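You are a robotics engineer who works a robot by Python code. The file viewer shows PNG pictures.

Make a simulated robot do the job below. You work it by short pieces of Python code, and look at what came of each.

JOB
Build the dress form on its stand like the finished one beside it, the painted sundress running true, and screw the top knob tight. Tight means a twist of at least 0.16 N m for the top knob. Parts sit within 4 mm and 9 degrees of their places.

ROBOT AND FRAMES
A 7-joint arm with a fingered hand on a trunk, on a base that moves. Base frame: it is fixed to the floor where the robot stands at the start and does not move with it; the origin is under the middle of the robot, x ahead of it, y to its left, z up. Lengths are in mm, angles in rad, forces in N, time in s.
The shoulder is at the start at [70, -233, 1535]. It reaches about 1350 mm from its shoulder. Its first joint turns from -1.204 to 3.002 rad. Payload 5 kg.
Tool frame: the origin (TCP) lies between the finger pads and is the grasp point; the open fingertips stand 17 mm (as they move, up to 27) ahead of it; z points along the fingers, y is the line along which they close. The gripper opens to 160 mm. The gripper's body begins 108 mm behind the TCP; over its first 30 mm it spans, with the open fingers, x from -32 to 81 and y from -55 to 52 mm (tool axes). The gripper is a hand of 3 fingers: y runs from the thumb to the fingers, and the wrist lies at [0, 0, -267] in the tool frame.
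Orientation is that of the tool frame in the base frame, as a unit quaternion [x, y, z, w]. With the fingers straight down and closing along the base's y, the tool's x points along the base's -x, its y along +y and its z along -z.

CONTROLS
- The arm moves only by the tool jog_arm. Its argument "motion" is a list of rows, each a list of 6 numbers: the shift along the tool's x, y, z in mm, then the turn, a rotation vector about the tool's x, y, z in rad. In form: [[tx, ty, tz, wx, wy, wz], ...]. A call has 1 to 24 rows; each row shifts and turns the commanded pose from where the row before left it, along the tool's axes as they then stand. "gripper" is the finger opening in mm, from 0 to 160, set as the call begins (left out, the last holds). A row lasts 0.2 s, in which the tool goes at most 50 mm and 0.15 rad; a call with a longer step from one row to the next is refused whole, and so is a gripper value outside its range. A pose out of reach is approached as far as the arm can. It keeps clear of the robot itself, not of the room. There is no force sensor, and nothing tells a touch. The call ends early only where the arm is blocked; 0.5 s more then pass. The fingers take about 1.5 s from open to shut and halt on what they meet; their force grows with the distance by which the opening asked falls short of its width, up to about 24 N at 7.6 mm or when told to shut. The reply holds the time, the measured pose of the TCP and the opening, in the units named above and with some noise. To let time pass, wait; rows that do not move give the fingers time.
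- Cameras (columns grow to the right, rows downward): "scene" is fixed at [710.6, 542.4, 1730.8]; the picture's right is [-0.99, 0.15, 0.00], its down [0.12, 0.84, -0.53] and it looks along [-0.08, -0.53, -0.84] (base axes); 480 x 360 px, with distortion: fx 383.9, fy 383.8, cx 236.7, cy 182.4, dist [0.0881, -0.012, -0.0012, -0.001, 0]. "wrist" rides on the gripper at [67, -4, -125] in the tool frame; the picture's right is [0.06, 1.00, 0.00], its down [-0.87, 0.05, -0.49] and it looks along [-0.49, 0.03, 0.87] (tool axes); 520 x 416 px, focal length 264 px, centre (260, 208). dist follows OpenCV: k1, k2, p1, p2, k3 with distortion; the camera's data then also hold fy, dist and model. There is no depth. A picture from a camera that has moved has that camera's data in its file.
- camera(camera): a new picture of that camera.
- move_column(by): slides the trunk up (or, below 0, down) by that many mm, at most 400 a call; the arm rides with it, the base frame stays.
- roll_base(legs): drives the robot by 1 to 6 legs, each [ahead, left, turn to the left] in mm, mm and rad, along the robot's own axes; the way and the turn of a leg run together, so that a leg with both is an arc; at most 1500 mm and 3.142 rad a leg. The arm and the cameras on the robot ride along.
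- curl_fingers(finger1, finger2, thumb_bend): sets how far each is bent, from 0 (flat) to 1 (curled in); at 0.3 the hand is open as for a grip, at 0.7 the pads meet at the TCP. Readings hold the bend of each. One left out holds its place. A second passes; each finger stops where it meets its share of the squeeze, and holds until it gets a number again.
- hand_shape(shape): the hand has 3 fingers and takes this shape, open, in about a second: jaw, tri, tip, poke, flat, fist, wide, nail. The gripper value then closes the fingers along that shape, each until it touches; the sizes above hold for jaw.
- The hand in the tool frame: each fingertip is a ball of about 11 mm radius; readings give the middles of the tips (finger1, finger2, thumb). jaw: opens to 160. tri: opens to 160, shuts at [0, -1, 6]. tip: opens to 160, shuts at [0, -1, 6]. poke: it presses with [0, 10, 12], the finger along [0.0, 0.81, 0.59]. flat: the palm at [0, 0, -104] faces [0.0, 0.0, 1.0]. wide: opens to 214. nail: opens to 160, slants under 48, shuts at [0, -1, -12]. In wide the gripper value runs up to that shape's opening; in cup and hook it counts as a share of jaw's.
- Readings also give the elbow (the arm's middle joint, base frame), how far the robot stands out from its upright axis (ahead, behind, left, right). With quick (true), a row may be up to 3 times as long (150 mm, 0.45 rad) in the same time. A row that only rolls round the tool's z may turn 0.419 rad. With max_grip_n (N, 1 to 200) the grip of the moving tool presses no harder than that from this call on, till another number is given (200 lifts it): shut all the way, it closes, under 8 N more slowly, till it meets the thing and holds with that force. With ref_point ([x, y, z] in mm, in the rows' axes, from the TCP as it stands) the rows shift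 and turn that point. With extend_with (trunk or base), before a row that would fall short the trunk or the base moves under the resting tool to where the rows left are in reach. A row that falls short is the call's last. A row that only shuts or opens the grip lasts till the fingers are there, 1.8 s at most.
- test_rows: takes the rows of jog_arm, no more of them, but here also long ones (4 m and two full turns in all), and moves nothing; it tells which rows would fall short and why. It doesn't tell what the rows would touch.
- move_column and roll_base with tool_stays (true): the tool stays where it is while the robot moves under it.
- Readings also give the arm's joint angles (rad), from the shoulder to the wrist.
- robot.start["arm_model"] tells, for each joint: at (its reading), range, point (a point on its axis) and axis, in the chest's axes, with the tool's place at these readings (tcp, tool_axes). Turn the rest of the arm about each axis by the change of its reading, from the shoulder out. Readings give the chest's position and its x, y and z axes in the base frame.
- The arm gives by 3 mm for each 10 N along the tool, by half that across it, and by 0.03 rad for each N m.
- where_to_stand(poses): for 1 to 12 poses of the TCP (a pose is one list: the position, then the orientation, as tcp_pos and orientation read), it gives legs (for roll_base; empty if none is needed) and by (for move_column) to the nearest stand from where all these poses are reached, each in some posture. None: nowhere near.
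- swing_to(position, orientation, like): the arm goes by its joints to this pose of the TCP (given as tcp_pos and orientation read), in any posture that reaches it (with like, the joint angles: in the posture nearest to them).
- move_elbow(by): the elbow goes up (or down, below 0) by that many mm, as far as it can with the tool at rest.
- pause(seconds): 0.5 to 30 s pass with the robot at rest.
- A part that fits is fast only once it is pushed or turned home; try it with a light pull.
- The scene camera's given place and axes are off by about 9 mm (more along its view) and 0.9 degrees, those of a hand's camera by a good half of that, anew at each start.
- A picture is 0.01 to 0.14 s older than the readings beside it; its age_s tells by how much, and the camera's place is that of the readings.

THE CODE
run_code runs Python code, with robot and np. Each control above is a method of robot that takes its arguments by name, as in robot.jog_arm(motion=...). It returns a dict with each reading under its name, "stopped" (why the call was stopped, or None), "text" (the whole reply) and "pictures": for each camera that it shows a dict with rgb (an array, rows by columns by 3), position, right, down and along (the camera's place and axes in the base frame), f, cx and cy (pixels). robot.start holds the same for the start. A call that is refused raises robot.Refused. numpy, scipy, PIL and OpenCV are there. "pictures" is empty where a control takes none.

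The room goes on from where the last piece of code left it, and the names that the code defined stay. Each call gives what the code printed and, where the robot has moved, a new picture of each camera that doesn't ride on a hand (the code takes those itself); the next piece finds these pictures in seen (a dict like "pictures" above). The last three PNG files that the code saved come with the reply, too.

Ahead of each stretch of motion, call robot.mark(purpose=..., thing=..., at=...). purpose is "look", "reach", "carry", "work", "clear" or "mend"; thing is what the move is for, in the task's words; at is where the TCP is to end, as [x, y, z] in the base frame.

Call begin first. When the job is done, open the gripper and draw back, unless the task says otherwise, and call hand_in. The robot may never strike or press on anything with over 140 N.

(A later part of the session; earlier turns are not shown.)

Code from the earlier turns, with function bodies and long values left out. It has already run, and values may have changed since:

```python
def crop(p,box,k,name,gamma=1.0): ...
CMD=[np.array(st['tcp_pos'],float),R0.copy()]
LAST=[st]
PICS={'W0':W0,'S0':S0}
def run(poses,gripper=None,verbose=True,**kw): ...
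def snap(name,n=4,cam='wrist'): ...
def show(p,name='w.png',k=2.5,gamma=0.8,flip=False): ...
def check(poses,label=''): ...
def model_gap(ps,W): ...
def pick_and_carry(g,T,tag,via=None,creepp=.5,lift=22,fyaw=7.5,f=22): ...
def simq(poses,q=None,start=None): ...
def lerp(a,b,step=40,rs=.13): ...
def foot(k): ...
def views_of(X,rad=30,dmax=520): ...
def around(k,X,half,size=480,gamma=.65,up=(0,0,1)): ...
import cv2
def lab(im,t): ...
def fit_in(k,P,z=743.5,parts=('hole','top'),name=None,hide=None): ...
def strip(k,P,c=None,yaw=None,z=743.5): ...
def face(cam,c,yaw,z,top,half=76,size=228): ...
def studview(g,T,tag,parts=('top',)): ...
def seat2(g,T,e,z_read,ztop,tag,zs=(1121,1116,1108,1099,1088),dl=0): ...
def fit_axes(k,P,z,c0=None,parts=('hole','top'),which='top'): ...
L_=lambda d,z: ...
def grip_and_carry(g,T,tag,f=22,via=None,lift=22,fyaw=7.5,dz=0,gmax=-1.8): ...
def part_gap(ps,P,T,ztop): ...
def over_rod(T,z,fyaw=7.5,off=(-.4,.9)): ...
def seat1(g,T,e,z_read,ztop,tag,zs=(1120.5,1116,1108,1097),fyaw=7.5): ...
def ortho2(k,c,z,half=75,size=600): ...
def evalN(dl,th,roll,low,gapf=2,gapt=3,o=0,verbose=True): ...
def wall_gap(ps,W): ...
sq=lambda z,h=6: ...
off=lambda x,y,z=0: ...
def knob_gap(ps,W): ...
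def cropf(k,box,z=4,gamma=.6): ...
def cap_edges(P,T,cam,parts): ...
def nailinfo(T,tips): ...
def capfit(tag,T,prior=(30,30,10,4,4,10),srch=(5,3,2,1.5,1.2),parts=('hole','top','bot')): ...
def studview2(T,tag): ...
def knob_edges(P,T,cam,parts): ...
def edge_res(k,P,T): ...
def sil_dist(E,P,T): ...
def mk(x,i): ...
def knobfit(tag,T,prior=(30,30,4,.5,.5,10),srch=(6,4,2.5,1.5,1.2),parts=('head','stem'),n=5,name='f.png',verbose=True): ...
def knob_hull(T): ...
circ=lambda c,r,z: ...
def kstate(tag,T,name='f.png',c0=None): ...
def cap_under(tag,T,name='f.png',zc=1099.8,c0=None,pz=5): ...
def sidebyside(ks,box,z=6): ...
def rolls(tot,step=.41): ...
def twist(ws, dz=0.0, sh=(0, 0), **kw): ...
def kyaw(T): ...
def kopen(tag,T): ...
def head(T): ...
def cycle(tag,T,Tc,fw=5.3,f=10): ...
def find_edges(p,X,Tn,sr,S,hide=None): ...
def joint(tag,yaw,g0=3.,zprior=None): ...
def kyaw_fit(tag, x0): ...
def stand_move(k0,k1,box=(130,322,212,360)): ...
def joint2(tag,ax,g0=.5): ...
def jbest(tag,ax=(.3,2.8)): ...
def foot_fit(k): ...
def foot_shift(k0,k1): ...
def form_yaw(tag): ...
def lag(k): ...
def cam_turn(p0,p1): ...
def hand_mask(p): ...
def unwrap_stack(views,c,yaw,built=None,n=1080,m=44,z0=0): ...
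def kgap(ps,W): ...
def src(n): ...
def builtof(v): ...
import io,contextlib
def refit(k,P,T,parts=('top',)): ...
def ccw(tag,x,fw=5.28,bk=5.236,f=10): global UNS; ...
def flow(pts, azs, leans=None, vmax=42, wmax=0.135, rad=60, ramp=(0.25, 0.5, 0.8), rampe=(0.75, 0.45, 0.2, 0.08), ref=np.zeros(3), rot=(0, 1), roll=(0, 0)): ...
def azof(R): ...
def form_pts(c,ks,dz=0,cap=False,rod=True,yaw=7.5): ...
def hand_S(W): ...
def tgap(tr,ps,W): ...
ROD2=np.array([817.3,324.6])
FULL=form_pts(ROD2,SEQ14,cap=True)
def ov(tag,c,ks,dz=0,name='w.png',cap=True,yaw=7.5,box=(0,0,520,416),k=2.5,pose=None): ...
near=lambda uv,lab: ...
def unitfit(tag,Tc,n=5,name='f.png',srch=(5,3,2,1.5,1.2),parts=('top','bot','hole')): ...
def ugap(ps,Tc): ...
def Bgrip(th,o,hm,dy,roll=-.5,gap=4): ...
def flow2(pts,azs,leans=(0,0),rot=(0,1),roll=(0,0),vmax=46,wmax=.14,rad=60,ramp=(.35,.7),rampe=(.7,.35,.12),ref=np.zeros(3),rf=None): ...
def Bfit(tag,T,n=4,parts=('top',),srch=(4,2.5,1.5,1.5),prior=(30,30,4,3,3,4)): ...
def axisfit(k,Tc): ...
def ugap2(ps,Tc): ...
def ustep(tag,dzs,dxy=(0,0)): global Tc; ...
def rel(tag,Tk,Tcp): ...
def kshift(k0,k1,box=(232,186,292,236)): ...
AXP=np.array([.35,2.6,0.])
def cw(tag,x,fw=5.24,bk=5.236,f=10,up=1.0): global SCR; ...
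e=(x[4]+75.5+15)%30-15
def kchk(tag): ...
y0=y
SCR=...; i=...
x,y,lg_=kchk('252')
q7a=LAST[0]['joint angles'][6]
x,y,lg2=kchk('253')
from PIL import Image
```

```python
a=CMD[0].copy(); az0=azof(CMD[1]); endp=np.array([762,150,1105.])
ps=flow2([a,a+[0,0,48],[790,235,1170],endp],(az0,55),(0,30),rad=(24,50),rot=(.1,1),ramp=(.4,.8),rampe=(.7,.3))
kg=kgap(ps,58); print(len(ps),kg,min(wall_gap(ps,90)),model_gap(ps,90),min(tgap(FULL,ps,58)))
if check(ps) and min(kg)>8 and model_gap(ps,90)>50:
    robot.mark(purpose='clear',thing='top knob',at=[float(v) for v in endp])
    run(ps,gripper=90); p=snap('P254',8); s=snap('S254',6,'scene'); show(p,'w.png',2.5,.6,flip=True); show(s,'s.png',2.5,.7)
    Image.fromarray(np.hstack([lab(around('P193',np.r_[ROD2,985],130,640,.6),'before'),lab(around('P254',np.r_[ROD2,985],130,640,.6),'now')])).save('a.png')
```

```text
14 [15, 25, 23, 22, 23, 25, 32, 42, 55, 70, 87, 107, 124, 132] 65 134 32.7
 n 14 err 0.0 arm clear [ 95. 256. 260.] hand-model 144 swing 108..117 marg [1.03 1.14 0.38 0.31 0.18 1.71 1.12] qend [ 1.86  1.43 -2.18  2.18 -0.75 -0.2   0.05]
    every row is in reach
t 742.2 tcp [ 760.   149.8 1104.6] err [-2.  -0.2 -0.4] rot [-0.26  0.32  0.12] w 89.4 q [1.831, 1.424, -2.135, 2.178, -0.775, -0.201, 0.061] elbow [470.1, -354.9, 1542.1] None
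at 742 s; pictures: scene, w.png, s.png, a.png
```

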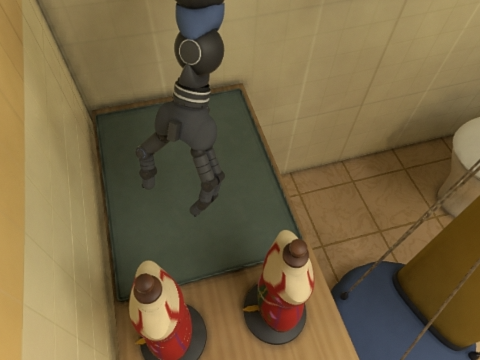

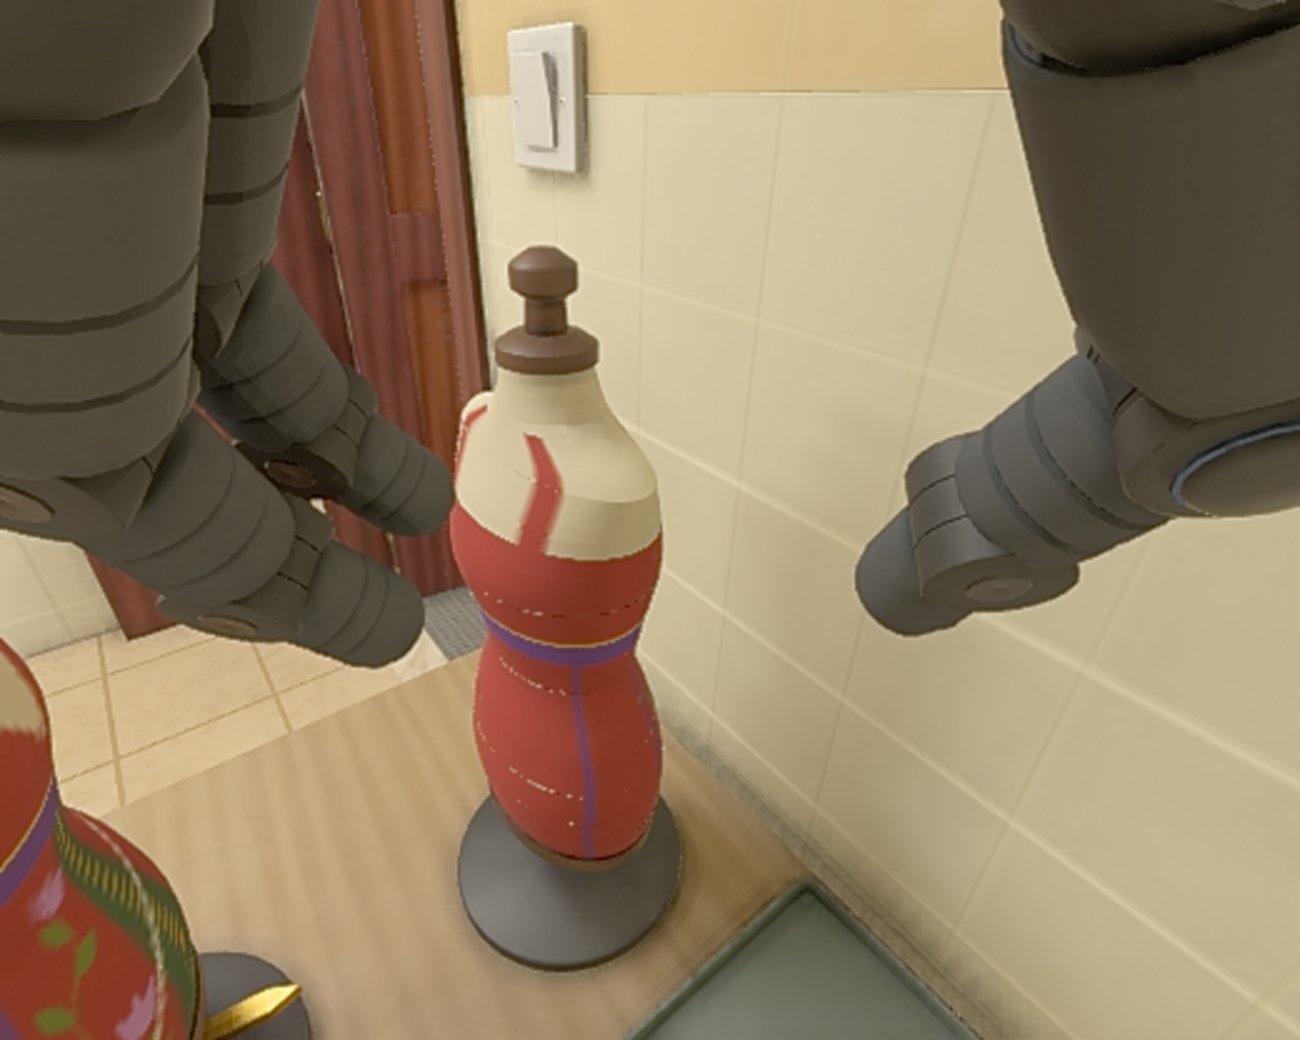

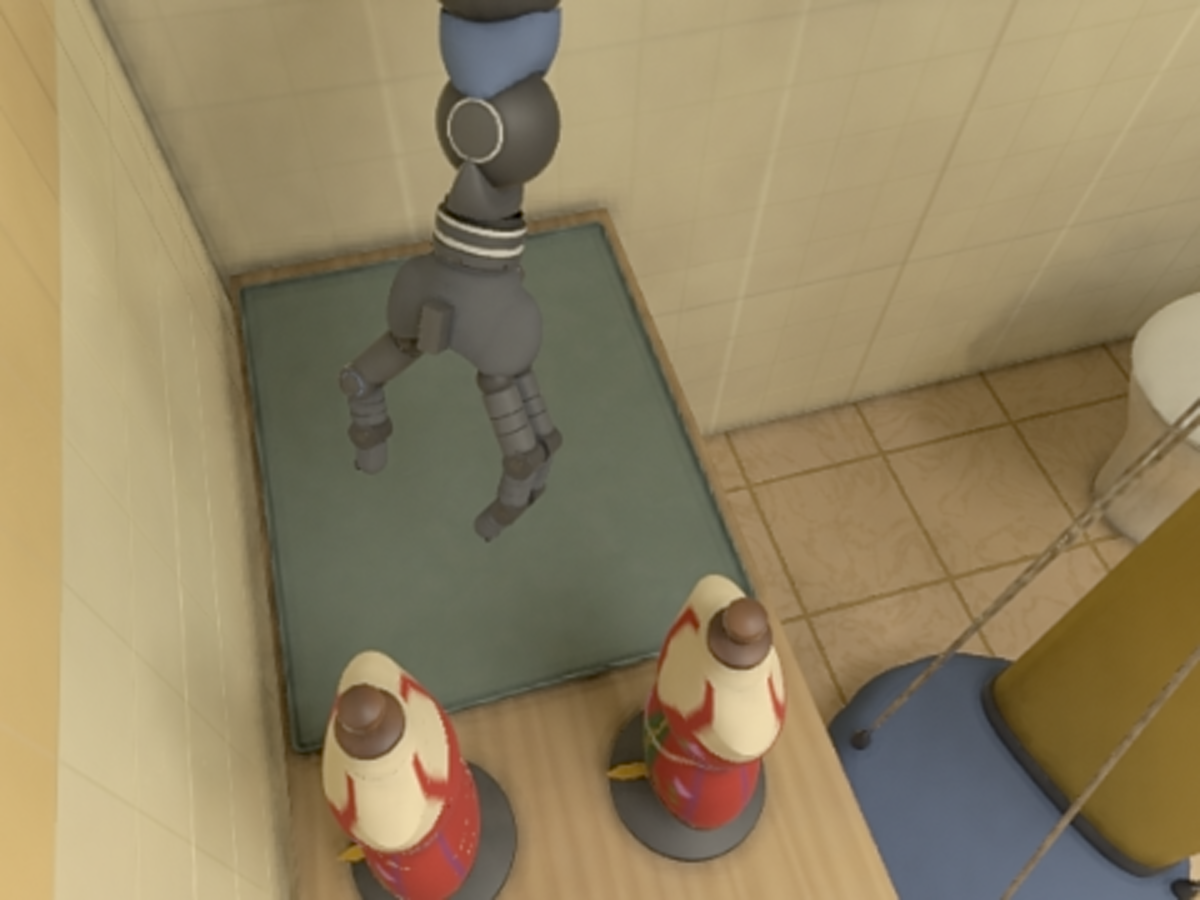

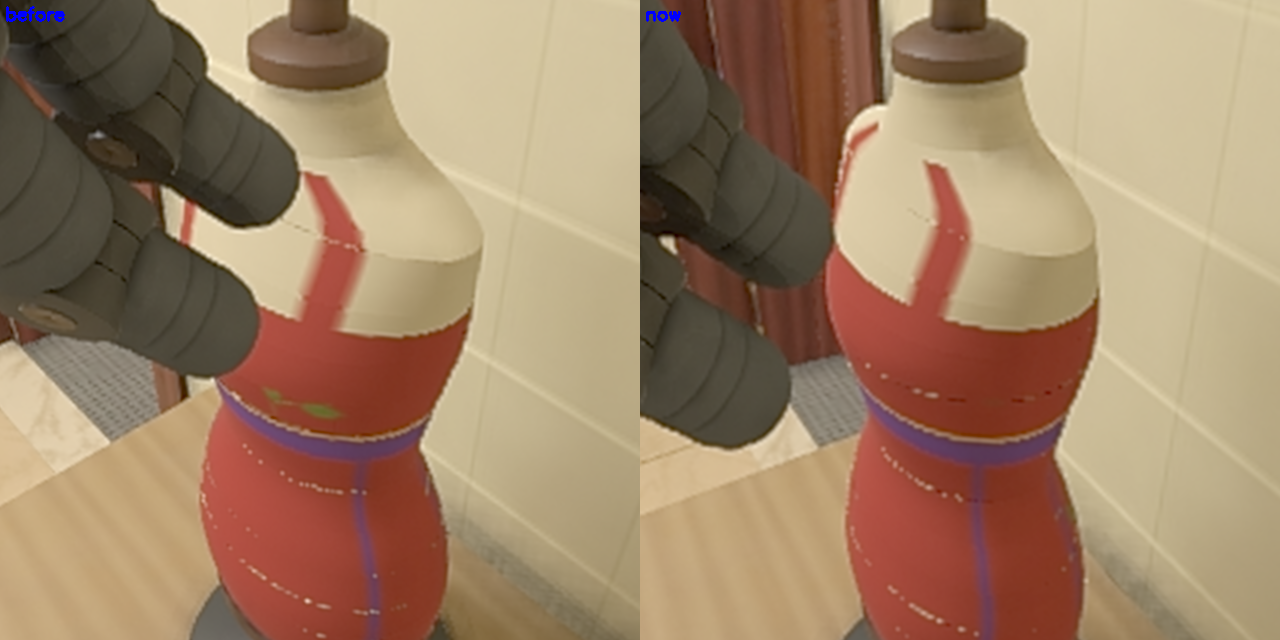

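```python
A_=np.asarray(PICS['S192']['rgb'],float); B_=np.asarray(PICS['S254']['rgb'],float); S0=np.asarray(robot.start['pictures']['scene']['rgb'],float)
def sh(a,b,box):
    a,b=[x.astype(np.float32).mean(-1)[box[1]:box[3],box[0]:box[2]].copy() for x in(a,b)]; M_=np.eye(2,3,dtype=np.float32); cc,M_=cv2.findTransformECC(a,b,M_,cv2.MOTION_TRANSLATION,(3,100,1e-6),None,1); return M_[:,2].round(2),round(cc,3)
print('my form, before rework -> now (px)',sh(A_,B_,(125,255,212,358)))
print('model, start -> now (px)',sh(S0,B_,(240,228,318,348)))
print('foot rim, start -> now (px)',sh(S0,B_,(194,310,212,358)))
Image.fromarray(np.hstack([crop(x,(105,215,330,360),3,None,.7) for x in(S0,B_)])).save('a.png'); print(LAST[0]['width'],LAST[0]['tcp_pos'])
```

```text
my form, before rework -> now (px) (array([0.11, 0.08], dtype=float32), 0.995)
model, start -> now (px) (array([0.03, 0.05], dtype=float32), 0.942)
foot rim, start -> now (px) (array([0.03, 1.62], dtype=float32), 0.994)
89.4 [760.0, 149.8, 1104.6]
at 742 s; pictures: a.png
```

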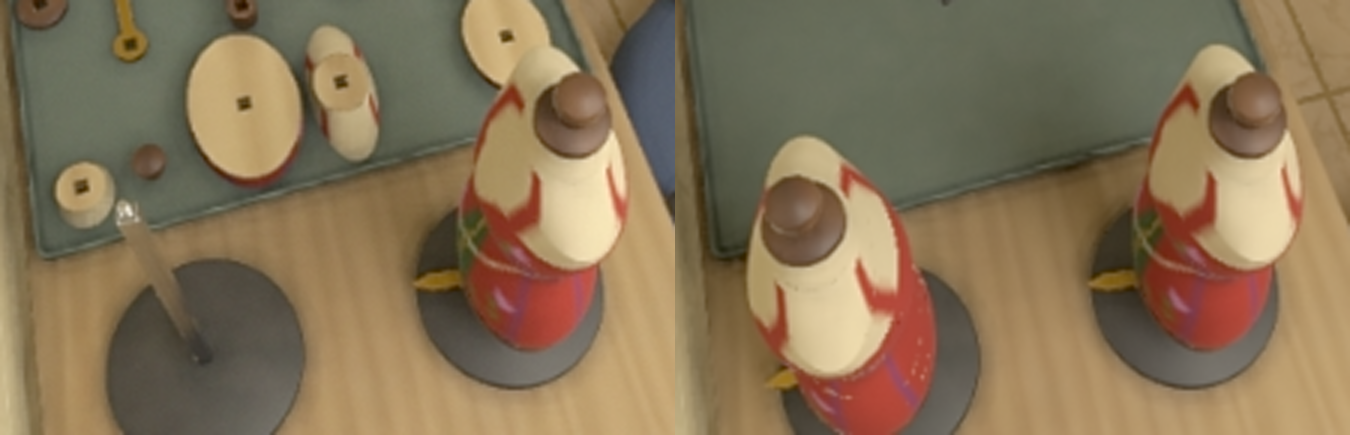

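Request:
hand_in()

```text
Handed in.
```

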